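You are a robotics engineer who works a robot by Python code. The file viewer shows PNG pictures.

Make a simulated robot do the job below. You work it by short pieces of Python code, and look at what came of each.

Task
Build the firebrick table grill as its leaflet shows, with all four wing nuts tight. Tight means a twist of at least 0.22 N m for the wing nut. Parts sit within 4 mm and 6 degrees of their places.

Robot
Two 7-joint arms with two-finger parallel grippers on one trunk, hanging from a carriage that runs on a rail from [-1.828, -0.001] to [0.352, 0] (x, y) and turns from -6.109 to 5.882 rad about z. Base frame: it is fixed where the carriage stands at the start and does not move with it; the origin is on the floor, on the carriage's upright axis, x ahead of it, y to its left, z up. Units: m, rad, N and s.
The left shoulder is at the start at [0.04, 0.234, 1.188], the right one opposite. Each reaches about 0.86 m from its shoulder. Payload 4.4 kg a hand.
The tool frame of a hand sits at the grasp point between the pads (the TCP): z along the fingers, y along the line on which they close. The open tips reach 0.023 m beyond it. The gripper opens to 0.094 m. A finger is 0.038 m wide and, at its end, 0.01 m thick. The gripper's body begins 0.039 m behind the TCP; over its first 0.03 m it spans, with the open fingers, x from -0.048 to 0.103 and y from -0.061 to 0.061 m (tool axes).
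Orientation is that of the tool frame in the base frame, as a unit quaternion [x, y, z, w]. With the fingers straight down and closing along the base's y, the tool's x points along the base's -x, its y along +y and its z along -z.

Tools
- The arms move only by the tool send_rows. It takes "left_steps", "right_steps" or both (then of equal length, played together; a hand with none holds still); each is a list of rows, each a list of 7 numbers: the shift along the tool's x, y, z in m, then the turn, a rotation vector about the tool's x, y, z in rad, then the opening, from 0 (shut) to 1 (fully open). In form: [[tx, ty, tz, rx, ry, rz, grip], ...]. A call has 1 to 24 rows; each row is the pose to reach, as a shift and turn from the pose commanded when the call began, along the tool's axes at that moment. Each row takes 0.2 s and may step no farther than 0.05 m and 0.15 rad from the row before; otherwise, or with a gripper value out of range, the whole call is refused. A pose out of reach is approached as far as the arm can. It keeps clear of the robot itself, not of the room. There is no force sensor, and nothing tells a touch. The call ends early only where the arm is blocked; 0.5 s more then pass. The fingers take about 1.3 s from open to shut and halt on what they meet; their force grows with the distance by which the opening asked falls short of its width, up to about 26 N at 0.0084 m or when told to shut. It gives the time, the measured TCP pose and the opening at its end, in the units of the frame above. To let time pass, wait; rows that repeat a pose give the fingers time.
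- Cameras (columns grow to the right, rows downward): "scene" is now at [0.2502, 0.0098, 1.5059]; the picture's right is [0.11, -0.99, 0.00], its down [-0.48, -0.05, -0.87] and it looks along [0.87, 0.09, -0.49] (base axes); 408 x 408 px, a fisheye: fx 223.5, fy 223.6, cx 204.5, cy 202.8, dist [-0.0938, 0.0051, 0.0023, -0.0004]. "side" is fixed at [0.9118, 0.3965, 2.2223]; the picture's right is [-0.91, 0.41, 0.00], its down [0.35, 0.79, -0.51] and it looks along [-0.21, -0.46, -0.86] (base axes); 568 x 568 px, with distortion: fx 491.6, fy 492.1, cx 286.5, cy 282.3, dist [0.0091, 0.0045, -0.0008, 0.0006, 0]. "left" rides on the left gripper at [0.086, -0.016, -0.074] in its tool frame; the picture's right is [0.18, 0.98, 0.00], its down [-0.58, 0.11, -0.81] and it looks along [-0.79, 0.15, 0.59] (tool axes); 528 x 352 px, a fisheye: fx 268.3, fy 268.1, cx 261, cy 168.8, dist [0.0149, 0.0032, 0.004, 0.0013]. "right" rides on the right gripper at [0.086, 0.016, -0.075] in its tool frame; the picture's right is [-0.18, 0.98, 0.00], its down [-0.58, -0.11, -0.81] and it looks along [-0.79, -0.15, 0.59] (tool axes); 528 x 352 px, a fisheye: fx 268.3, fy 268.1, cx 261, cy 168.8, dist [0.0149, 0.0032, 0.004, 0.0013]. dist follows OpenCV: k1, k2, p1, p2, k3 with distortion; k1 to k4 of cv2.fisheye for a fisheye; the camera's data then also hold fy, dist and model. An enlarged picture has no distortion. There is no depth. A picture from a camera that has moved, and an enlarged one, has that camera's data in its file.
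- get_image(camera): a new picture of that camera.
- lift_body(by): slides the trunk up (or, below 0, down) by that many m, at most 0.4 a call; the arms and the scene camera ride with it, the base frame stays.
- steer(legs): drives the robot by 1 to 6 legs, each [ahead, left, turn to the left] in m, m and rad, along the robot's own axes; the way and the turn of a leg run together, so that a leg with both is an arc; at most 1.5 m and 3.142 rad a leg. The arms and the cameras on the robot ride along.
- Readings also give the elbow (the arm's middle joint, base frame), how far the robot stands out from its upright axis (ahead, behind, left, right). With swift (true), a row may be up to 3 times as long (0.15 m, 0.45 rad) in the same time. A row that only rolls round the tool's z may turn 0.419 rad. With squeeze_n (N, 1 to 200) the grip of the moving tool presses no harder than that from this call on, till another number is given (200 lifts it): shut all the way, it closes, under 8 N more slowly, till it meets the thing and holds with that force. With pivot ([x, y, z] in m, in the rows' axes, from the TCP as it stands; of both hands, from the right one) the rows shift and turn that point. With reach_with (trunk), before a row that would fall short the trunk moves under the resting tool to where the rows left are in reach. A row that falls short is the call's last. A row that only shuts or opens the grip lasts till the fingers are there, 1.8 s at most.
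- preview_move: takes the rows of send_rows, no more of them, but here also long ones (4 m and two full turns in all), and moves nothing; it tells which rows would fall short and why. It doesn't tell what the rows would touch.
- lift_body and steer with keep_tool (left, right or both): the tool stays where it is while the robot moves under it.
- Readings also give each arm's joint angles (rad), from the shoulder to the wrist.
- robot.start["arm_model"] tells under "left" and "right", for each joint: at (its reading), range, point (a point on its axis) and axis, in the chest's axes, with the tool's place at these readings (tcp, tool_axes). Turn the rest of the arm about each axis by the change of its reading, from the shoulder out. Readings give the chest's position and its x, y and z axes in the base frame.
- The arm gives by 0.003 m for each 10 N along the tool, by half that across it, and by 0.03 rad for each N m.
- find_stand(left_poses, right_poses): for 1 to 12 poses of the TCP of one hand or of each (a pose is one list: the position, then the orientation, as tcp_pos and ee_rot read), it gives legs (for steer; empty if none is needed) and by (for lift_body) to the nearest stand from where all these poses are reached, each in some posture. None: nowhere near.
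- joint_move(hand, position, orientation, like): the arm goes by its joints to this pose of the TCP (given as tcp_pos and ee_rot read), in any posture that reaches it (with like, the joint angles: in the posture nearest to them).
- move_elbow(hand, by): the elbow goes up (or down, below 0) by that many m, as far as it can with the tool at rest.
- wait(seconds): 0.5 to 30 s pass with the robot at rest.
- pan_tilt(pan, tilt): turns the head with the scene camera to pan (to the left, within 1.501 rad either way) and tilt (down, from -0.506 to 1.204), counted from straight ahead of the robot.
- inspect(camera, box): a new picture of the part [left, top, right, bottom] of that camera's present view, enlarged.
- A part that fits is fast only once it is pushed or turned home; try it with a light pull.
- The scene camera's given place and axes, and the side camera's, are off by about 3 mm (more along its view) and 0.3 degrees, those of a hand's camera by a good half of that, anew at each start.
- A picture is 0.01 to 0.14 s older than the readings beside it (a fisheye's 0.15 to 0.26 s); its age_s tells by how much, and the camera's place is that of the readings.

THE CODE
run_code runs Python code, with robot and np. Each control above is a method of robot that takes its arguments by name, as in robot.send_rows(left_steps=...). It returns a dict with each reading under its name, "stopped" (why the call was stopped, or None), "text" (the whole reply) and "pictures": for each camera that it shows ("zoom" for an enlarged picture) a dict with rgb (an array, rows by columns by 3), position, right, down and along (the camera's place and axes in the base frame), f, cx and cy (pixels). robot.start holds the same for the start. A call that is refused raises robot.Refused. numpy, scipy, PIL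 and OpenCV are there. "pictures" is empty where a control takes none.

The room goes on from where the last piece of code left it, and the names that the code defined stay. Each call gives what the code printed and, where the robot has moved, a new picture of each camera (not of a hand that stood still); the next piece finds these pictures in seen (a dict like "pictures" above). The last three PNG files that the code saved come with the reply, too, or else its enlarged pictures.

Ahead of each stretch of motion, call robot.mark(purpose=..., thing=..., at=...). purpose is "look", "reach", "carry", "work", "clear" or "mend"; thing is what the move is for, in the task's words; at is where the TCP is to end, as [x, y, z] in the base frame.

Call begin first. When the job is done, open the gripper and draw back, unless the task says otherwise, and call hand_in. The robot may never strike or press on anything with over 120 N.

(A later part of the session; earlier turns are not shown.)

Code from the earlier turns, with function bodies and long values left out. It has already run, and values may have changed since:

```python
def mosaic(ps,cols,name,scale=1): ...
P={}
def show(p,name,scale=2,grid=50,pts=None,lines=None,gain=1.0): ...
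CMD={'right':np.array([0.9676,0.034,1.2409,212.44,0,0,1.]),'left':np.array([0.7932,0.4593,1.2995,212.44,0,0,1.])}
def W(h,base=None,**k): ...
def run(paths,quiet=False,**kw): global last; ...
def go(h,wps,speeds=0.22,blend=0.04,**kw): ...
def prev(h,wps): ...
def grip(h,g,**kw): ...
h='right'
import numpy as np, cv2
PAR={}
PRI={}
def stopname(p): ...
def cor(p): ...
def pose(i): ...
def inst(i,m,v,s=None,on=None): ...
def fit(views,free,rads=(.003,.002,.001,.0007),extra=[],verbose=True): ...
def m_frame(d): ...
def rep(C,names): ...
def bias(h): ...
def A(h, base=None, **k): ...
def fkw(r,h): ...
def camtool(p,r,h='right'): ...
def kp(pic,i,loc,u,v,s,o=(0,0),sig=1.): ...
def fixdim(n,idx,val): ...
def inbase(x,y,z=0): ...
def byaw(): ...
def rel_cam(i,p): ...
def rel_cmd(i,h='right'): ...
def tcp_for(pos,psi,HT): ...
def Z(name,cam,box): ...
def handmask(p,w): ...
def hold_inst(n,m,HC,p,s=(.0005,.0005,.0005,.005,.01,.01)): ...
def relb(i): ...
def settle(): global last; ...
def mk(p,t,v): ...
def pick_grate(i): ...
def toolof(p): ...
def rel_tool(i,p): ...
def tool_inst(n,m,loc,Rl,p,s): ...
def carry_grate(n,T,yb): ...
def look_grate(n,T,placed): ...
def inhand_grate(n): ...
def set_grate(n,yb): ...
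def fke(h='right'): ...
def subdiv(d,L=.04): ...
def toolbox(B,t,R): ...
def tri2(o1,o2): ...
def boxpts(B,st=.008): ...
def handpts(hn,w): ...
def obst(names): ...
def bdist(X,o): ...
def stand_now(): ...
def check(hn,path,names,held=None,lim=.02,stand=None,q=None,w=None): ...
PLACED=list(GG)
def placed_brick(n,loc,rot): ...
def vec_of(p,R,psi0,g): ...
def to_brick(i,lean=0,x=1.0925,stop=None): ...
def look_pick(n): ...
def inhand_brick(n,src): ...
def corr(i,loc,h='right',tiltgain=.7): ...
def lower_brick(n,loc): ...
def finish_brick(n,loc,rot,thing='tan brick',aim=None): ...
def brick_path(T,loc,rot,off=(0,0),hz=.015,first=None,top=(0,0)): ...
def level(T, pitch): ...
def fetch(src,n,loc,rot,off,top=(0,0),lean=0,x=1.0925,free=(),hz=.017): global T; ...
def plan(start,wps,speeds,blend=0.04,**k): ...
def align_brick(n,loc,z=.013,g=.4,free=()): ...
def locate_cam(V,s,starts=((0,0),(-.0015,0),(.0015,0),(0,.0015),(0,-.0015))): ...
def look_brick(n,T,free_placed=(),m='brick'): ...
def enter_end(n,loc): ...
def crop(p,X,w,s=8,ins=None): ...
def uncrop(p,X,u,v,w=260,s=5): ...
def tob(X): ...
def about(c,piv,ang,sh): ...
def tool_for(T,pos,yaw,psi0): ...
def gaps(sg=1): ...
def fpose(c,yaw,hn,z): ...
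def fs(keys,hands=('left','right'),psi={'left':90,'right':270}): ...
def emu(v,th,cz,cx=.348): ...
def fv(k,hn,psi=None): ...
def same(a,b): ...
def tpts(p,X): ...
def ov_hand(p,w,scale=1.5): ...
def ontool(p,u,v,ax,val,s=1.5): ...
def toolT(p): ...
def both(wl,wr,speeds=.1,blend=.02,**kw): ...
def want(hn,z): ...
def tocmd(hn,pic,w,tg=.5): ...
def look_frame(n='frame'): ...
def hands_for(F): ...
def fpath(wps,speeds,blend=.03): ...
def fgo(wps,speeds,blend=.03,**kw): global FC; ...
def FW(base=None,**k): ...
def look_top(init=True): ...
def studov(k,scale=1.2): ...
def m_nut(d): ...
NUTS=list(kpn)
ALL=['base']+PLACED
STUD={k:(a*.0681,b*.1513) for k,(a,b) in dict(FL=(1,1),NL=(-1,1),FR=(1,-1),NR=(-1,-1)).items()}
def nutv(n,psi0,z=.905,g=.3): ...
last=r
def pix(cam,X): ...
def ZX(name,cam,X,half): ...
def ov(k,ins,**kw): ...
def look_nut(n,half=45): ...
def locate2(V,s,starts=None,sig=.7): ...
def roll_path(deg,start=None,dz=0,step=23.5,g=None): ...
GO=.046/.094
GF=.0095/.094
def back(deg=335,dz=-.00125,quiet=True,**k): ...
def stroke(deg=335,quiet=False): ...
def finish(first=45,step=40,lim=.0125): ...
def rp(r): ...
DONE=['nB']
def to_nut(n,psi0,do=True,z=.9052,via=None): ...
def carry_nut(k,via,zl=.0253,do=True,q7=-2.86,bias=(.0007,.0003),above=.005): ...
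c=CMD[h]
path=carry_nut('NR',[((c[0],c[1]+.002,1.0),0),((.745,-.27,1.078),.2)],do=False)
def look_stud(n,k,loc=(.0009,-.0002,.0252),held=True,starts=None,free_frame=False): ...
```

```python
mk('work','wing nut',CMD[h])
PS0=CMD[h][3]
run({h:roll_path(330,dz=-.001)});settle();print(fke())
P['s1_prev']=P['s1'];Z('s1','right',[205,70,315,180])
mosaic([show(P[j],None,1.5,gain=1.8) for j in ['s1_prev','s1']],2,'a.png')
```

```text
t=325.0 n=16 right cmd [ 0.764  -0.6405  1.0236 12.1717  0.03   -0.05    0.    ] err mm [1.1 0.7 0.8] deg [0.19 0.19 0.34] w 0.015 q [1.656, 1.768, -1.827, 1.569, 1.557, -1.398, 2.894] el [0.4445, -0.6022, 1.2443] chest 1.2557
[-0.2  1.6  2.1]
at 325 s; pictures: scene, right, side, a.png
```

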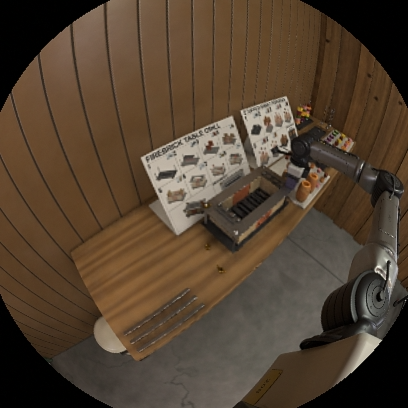

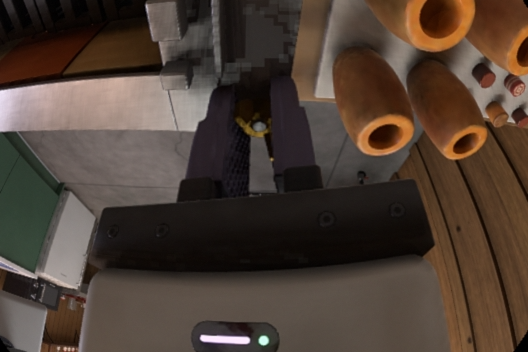

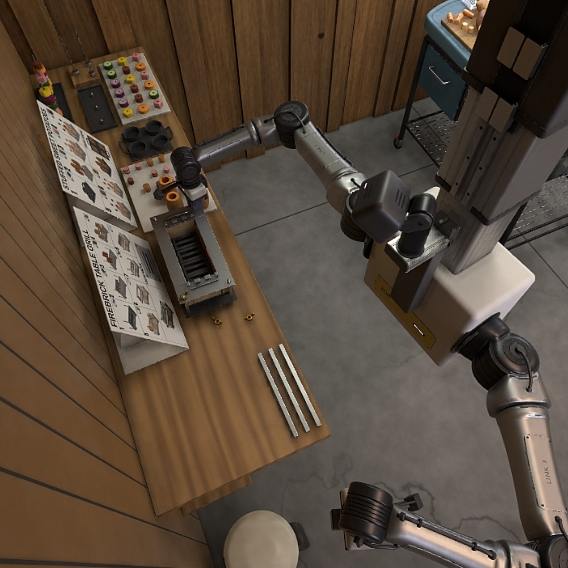

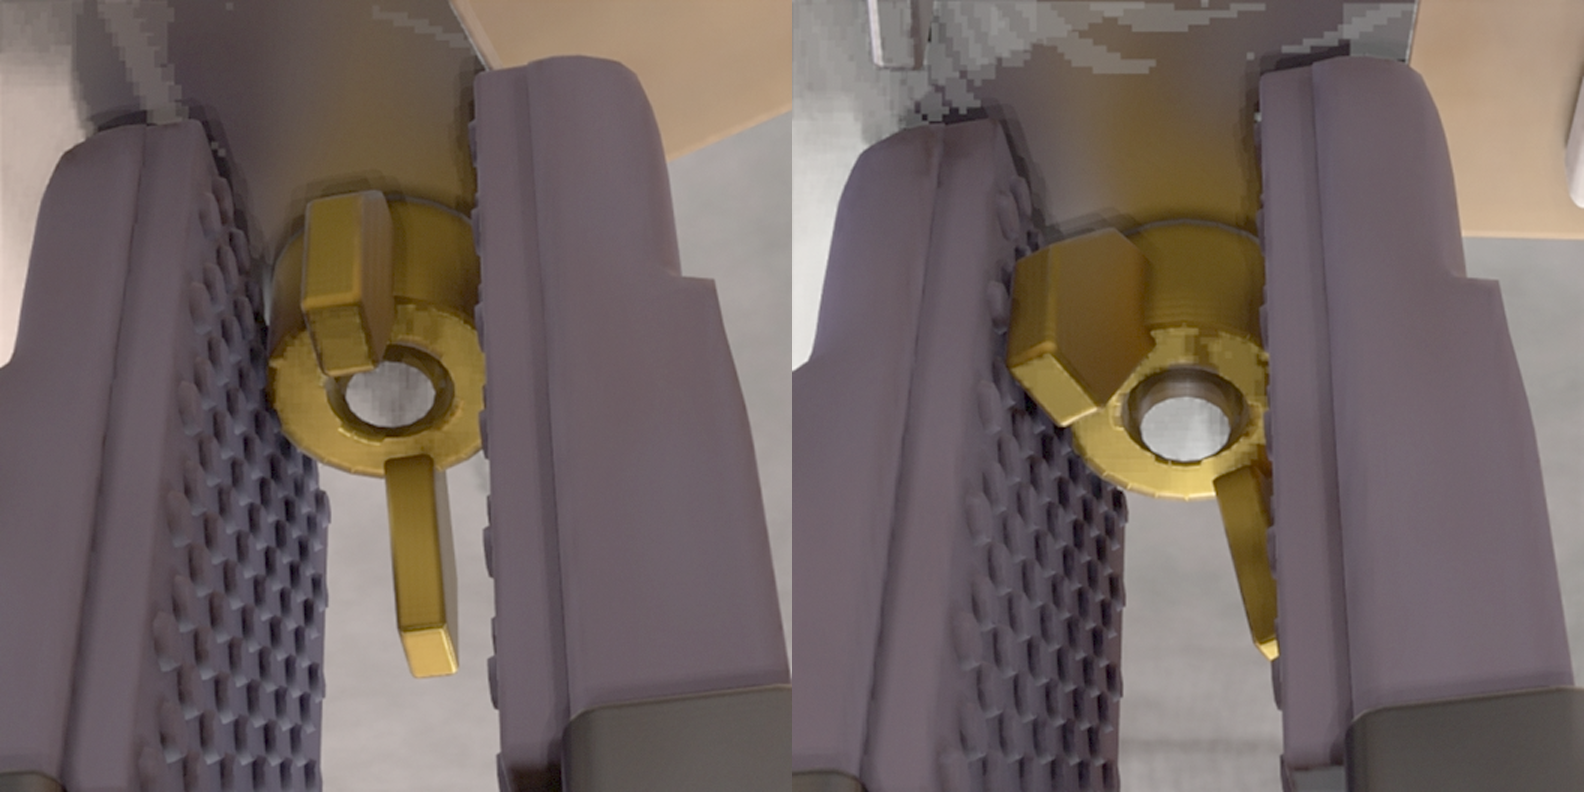

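```python
b=W(h,dz=.0025);c=W(h,b,g=GO);d=W(h,c,z=1.0358)
run({h:np.vstack([b,c,d,roll_path(-334,d)])});settle();print(fke())
inst('nD','nut',[*inbase(*STUD['NR'],.0943),np.radians(33),0,0],[.001,.001,.002,.2,.005,.005])
PAR['p_FR'][2]-=.0022;PAR['p_FR'][4]+=.0145;PRI['p_FR'][0][:]=PAR['p_FR']
look_stud('nD','NR',held=False,free_frame=True)
```

```text
t=330.3 n=19 right cmd [  0.764   -0.6405   1.0358 346.1717   0.03    -0.05     0.4894] err mm [-0.6 -0.5 -0.7] deg [-0.24  0.19  0.27] w 0.046 q [1.676, 1.775, -1.817, 1.574, 1.546, -1.429, -2.932] el [0.4408, -0.6006, 1.2449] chest 1.2565
[-1.8 -1.1 -0.8]
[(474, [1.7, -2.1, -0.8]), (445, [0.9, 0.2, -1.0]), (269, [-1.0, 0.7, 0.5])]
{'FL': [70.1, 151.3, 90.7], 'NL': [-66.1, 152.1, 90.8], 'FR': [68.2, -151.3, 95.4], 'NR': [-68.0, -150.4, 95.5]}
s1:nD 170/268 0.4;
true-cmd [ 0.1 -0.5 -0.5] tilt [-0.27  0.35] fk [-1.8 -1.1 -0.8] nut in tool [ 0.6 -1.9 35.7] stud in tool [ 0.3 -1.2 25. ]
nut-stud [  0.4   0.5 -10.7] tilt [-0. -0.] yaw-hand 45.6
at 331 s; pictures: scene, right, side, a.png
```

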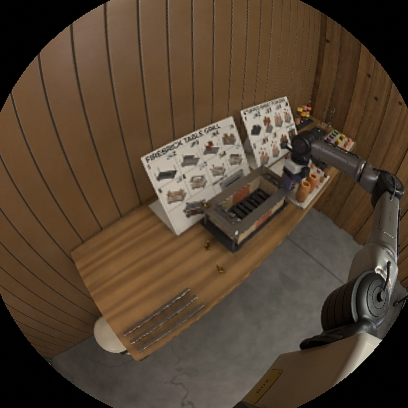

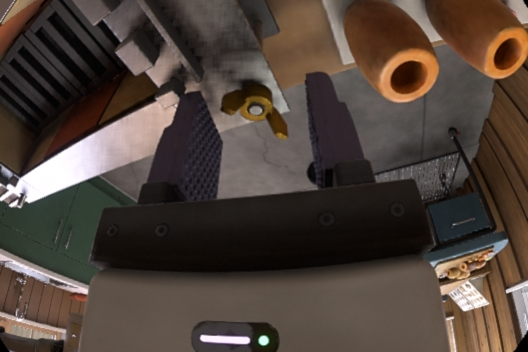

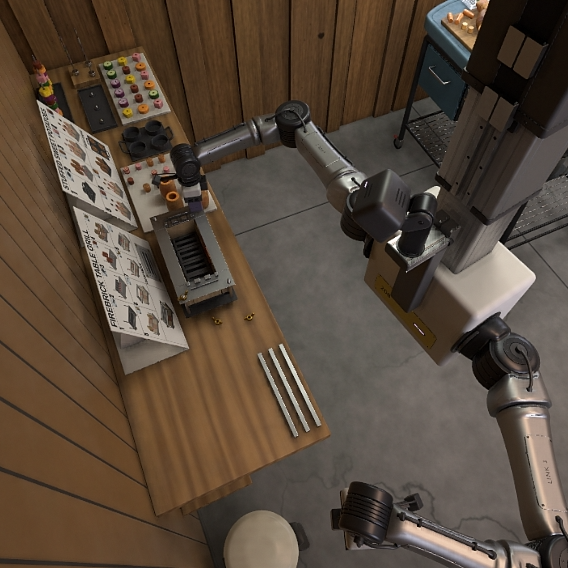

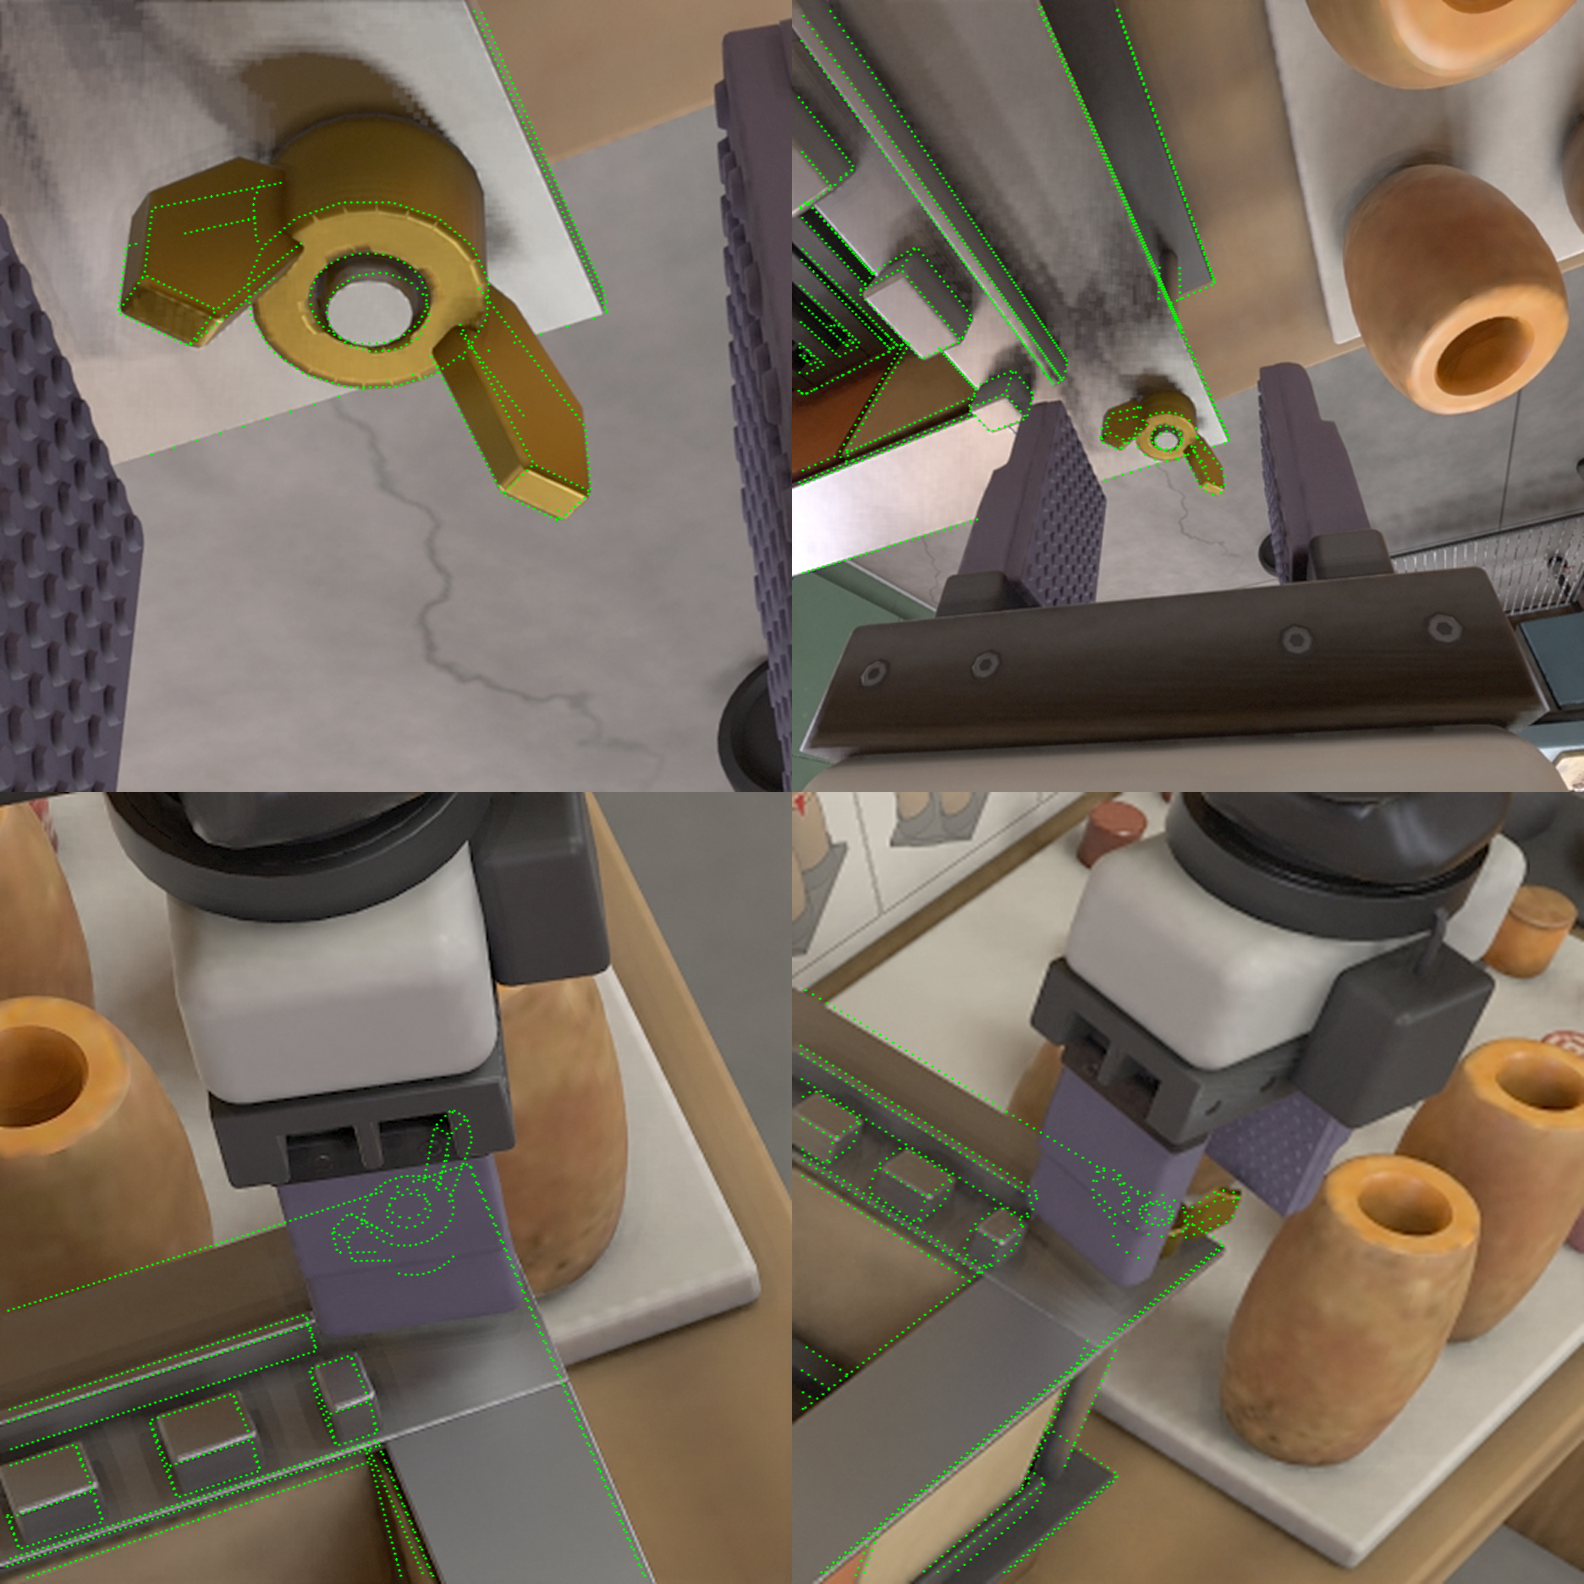

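```python
a=roll_path(346.17-203);b=W(h,a[-1],g=GF)
r=run({h:np.vstack([a,b,roll_path(60,b)])},squeeze_n=17);rp(r);print(fke())
Z('s1','right',[205,70,315,180]);ZX('s6','scene',inbase(-.03,-.13,.09),26)
mosaic([show(P['s1'],None,1.5,gain=1.8),ov('s6',['FR'])],2,'a.png')
```

```text
t=335.5 n=13 right cmd [  0.764   -0.6405   1.0358 143.0017   0.03    -0.05     0.1011] err mm [-0.6  1.2 -0.6] deg [ 0.01 -0.2  -0.09] w 0.0105 q [1.71, 1.78, -1.847, 1.58, 1.541, -1.428, 0.621] el [0.4421, -0.5969, 1.2413] chest 1.2587
143 0.0105 0.621 -0.09
[-0.3  1.4 -0.6]
at 336 s; pictures: scene, right, side, a.png
```

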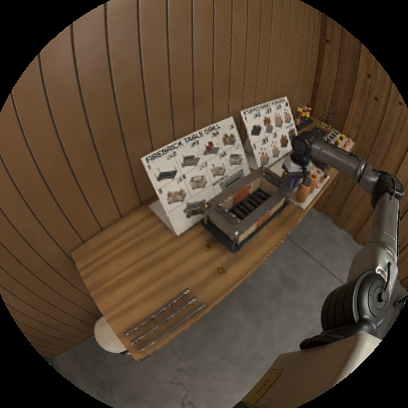

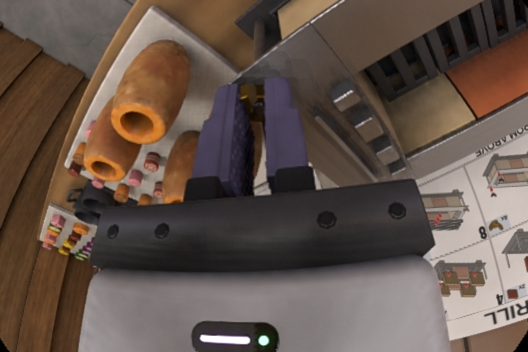

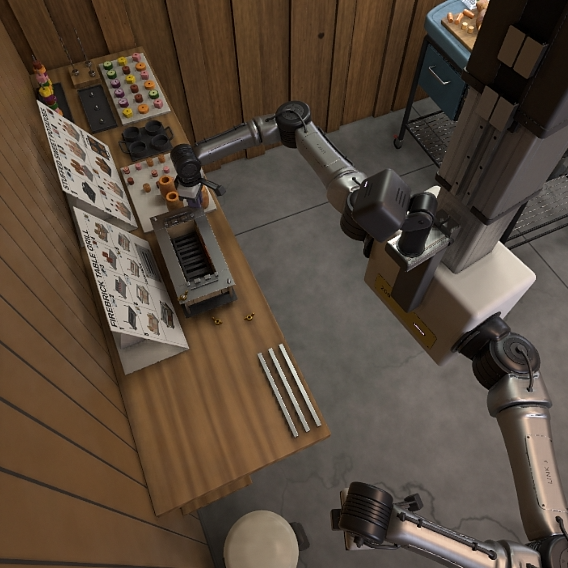

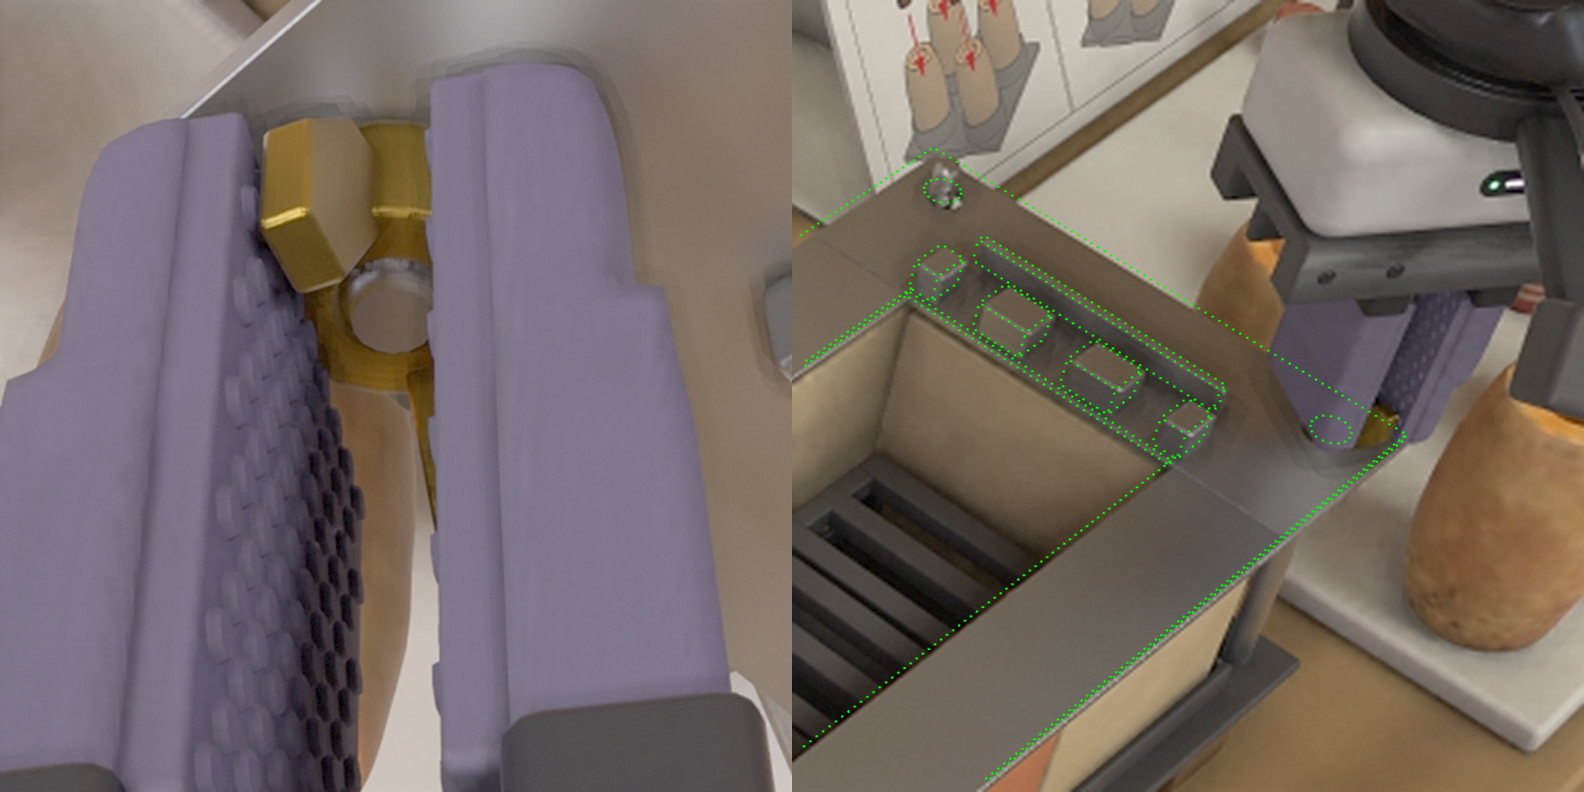

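```python
r=run({h:roll_path(131.5)},quiet=True);rp(r)
back(335,dz=-.001)
r=stroke(335,quiet=True);rp(r);print(fke())
Z('s1','right',[205,70,315,180]);ZX('s6','scene',inbase(-.03,-.13,.09),26)
mosaic([show(P['s1'],None,1.5,gain=1.8),ov('s6',['FR'])],2,'a.png')
```

```text
12 0.0105 2.911 -0.02
12 0.0108 2.904 0.2
[-0.9  0.4 -1.4]
at 347 s; pictures: scene, right, side, a.png
```

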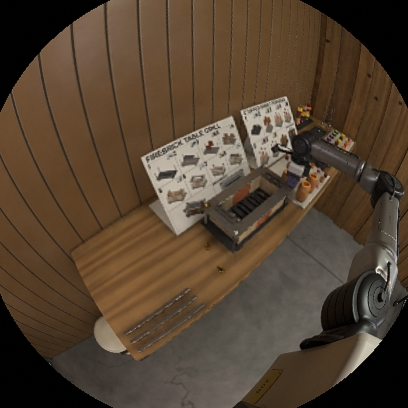

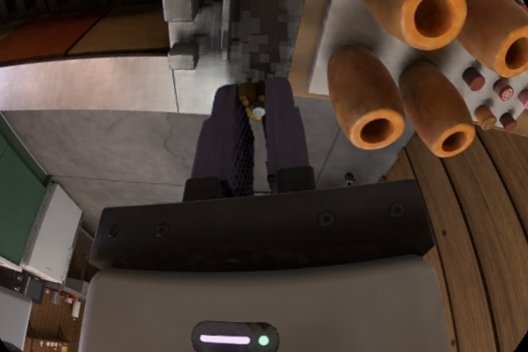

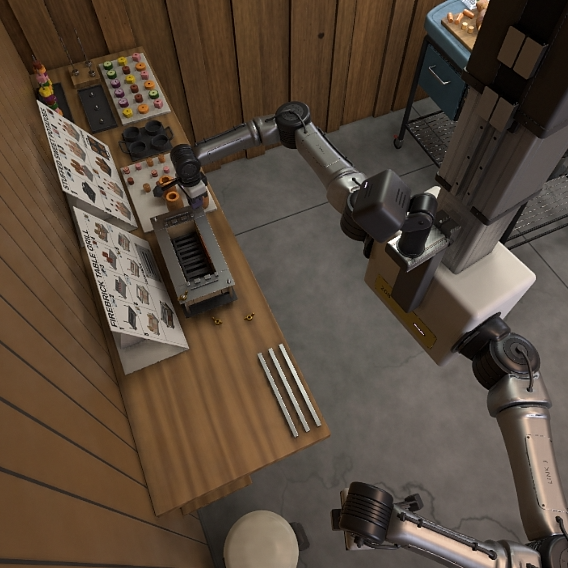

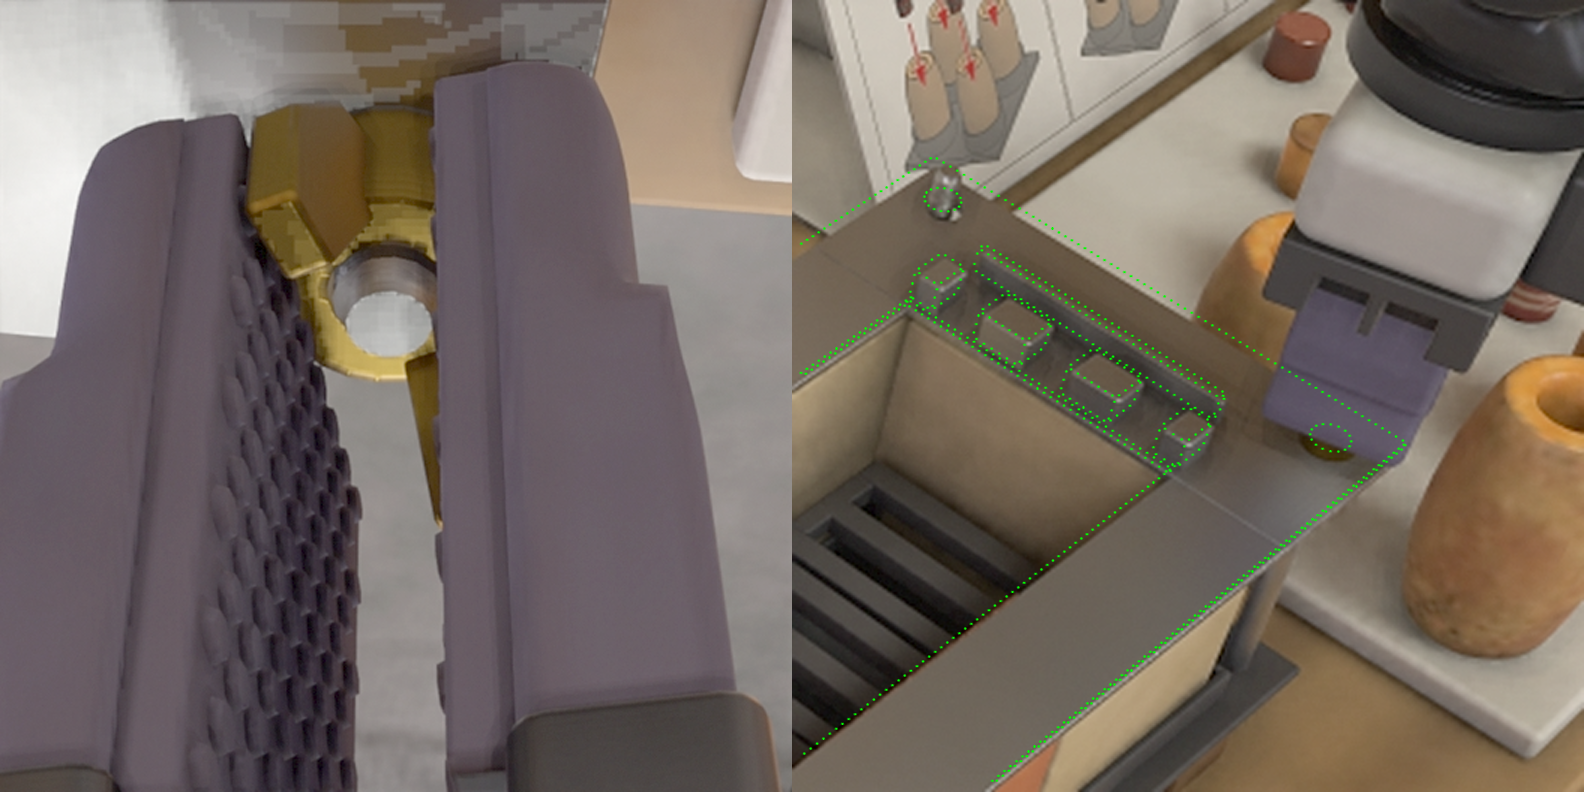

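```python
back(335,dz=-.0014);r=stroke(335,quiet=True);rp(r)
def finish(first,step=45,lim=.0155):
    b=W(h,g=GF);r=run({h:np.vstack([b,roll_path(first,b)])},quiet=True);rp(r)
    while r['right_width']<lim and r['right_joint angles'][6]<2.85:
        d=min(step if r['right_width']<.0133 else 22,np.degrees(2.92-r['right_joint angles'][6]))
        r=run({h:roll_path(d)},quiet=True);rp(r)
    settle();rp(last)
if r['right_width']<.0135:
    back(335,dz=-.0022);finish(170)
Z('s1','right',[205,70,315,180]);ZX('s6','scene',inbase(-.03,-.13,.09),26);print(CMD[h],fke())
mosaic([show(P['s1'],None,1.5,gain=1.8),ov('s6',['FR'])],2,'a.png')
```

```text
12 0.0124 2.909 -0.14
177 0.0352 0.028 0.29
177 0.0352 0.031 0.06
[  0.764   -0.6405   1.0312 176.5017   0.03    -0.05     0.1011] [-1.9  1.1 -0.2]
at 367 s; pictures: scene, right, side, a.png
```

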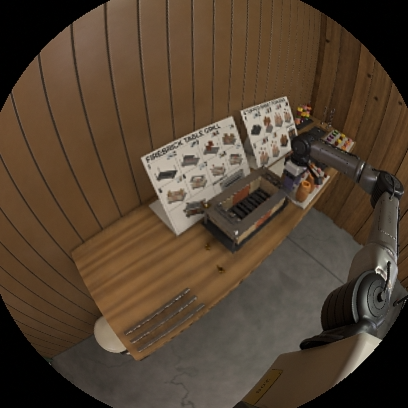

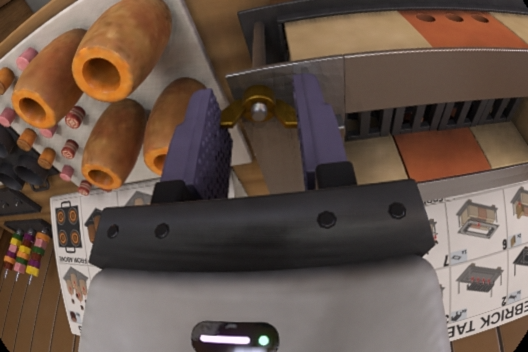

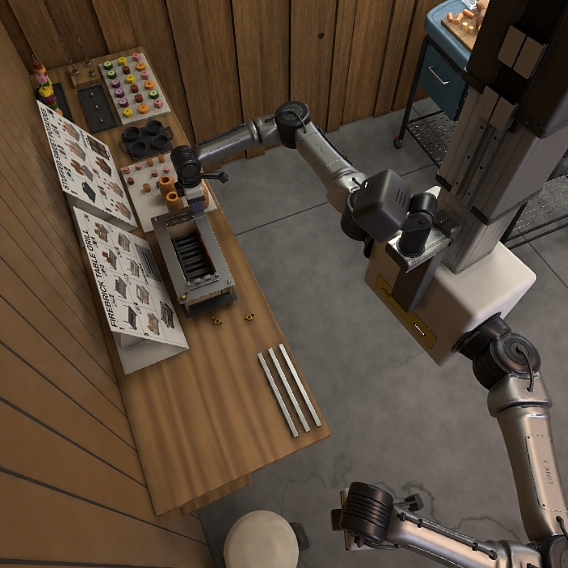

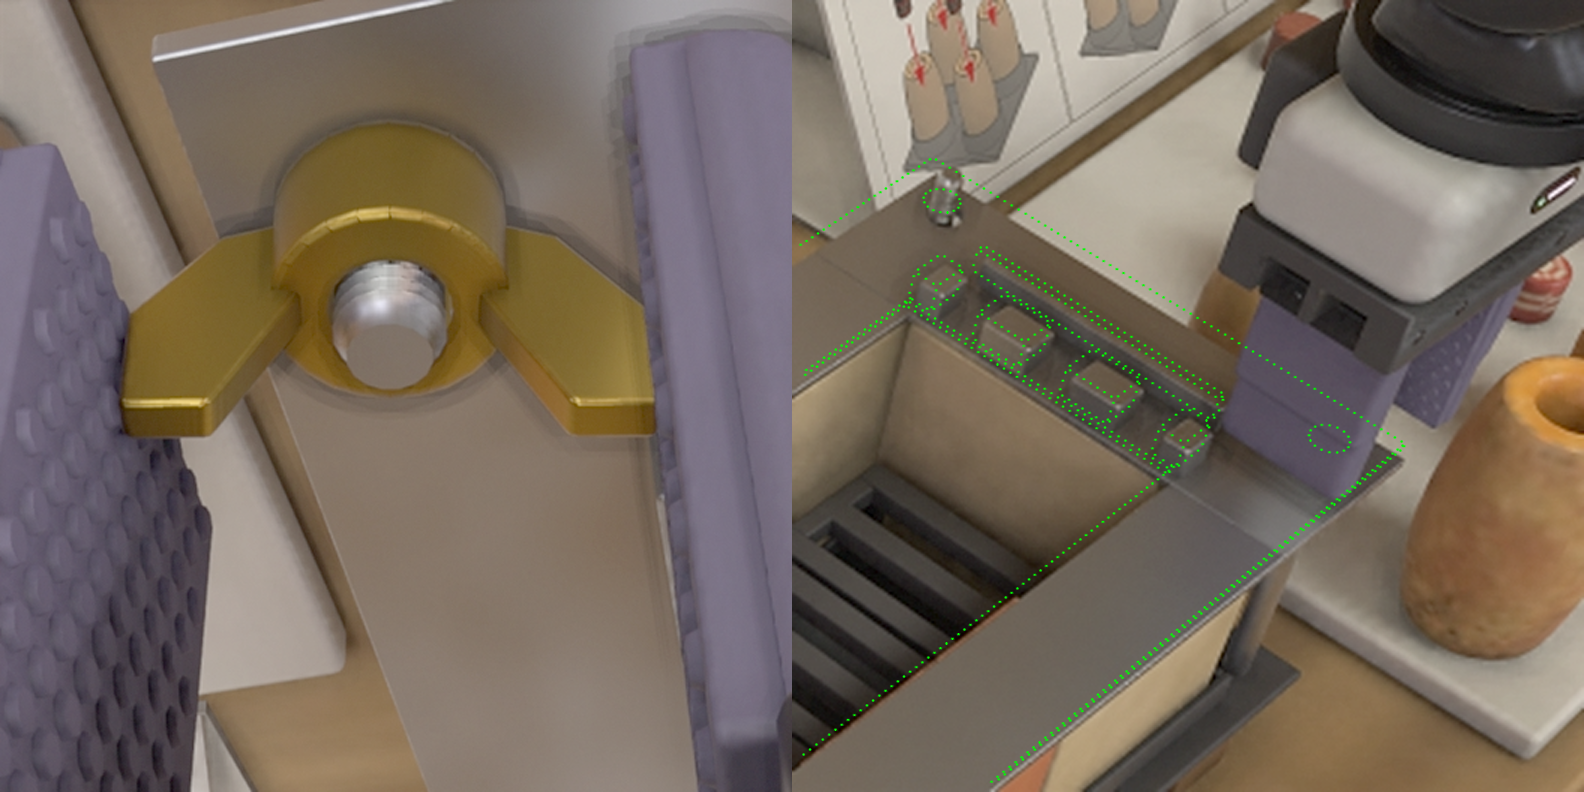

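```python
a=roll_path(-66);r=run({h:np.vstack([a,a[-1],a[-1],a[-1]])},quiet=True,squeeze_n=200);rp(r)
for i in range(2):
    r=run({h:roll_path(30,step=12)},quiet=True);rp(r)
    if r['right_width']>.017: break
settle();rp(last)
Z('s1','right',[205,70,315,180]);ZX('s6','scene',inbase(-.03,-.13,.09),26);print(CMD[h],fke())
mosaic([show(P['s1'],None,1.5,gain=1.8),ov('s6',['FR'])],2,'a.png')
```

```text
243 0.0108 -1.127 0.33
213 0.0252 -0.618 1.47
213 0.0253 -0.614 1.22
[  0.764   -0.6405   1.0312 212.5017   0.03    -0.05     0.1011] [-3.   0.9 -0.4]
at 370 s; pictures: scene, right, side, a.png
```

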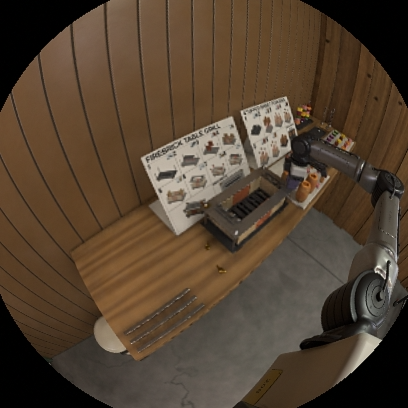

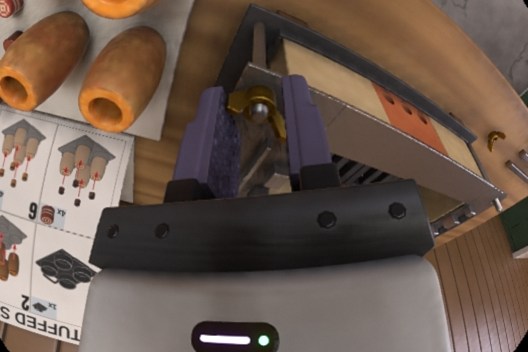

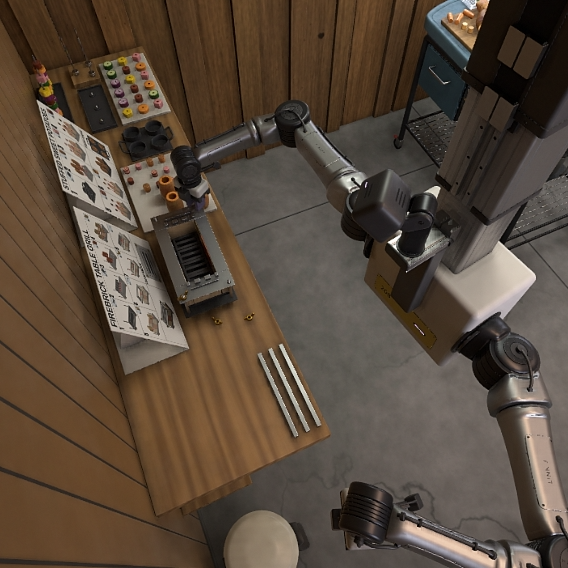

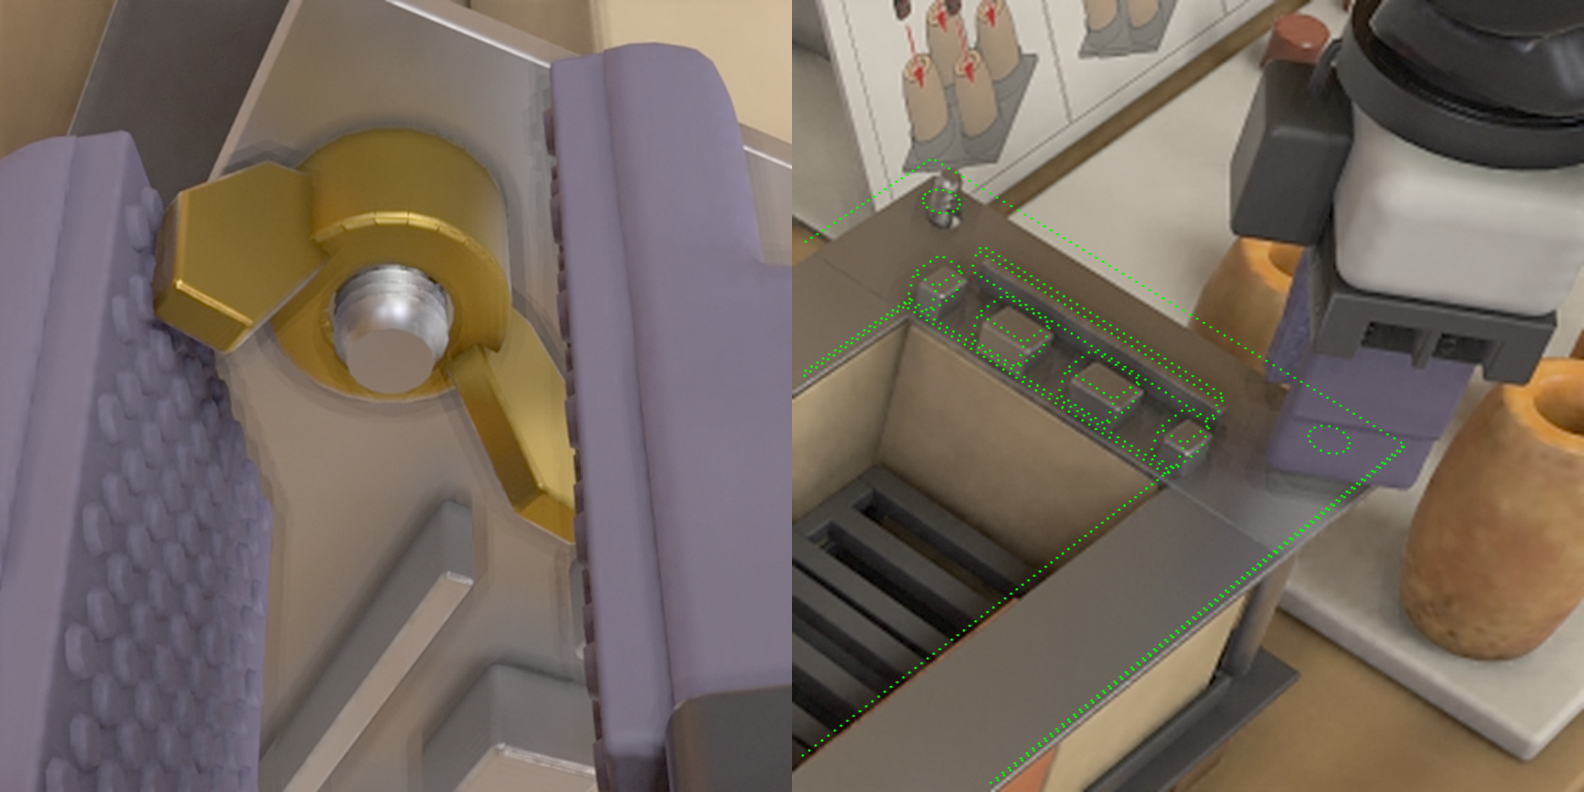

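```python
ZX('t1','side',inbase(0.03,-.14,.09),22);ZX('t2','scene',inbase(.0,-.12,.09),20);ZX('t3','scene',inbase(-.06,0.0,.05),40);ZX('t4','side',inbase(0,.15,.06),34);ZX('t5','scene',inbase(0,.13,.06),26)
Z('t6','right',[235,0,400,110]);Z('t7','right',[340,0,528,150])
B0=PAR['p_base'].copy();se=stopname(P['t2']);s=stopname(P['t6']);cor(P['t6']);cor(P['t2'])
mosaic([ov(j,['base']+PLACED[4:12],occ=['FR']) for j in ['t3','t4','t5','t6']],2,'a.png')
mosaic([show(P[j],None,792/P[j]['rgb'].shape[0],gain=1.7) for j in ['t1','t2','t5','t7']],2,'b.png')
```

```text
at 370 s; pictures: a.png, b.png
```

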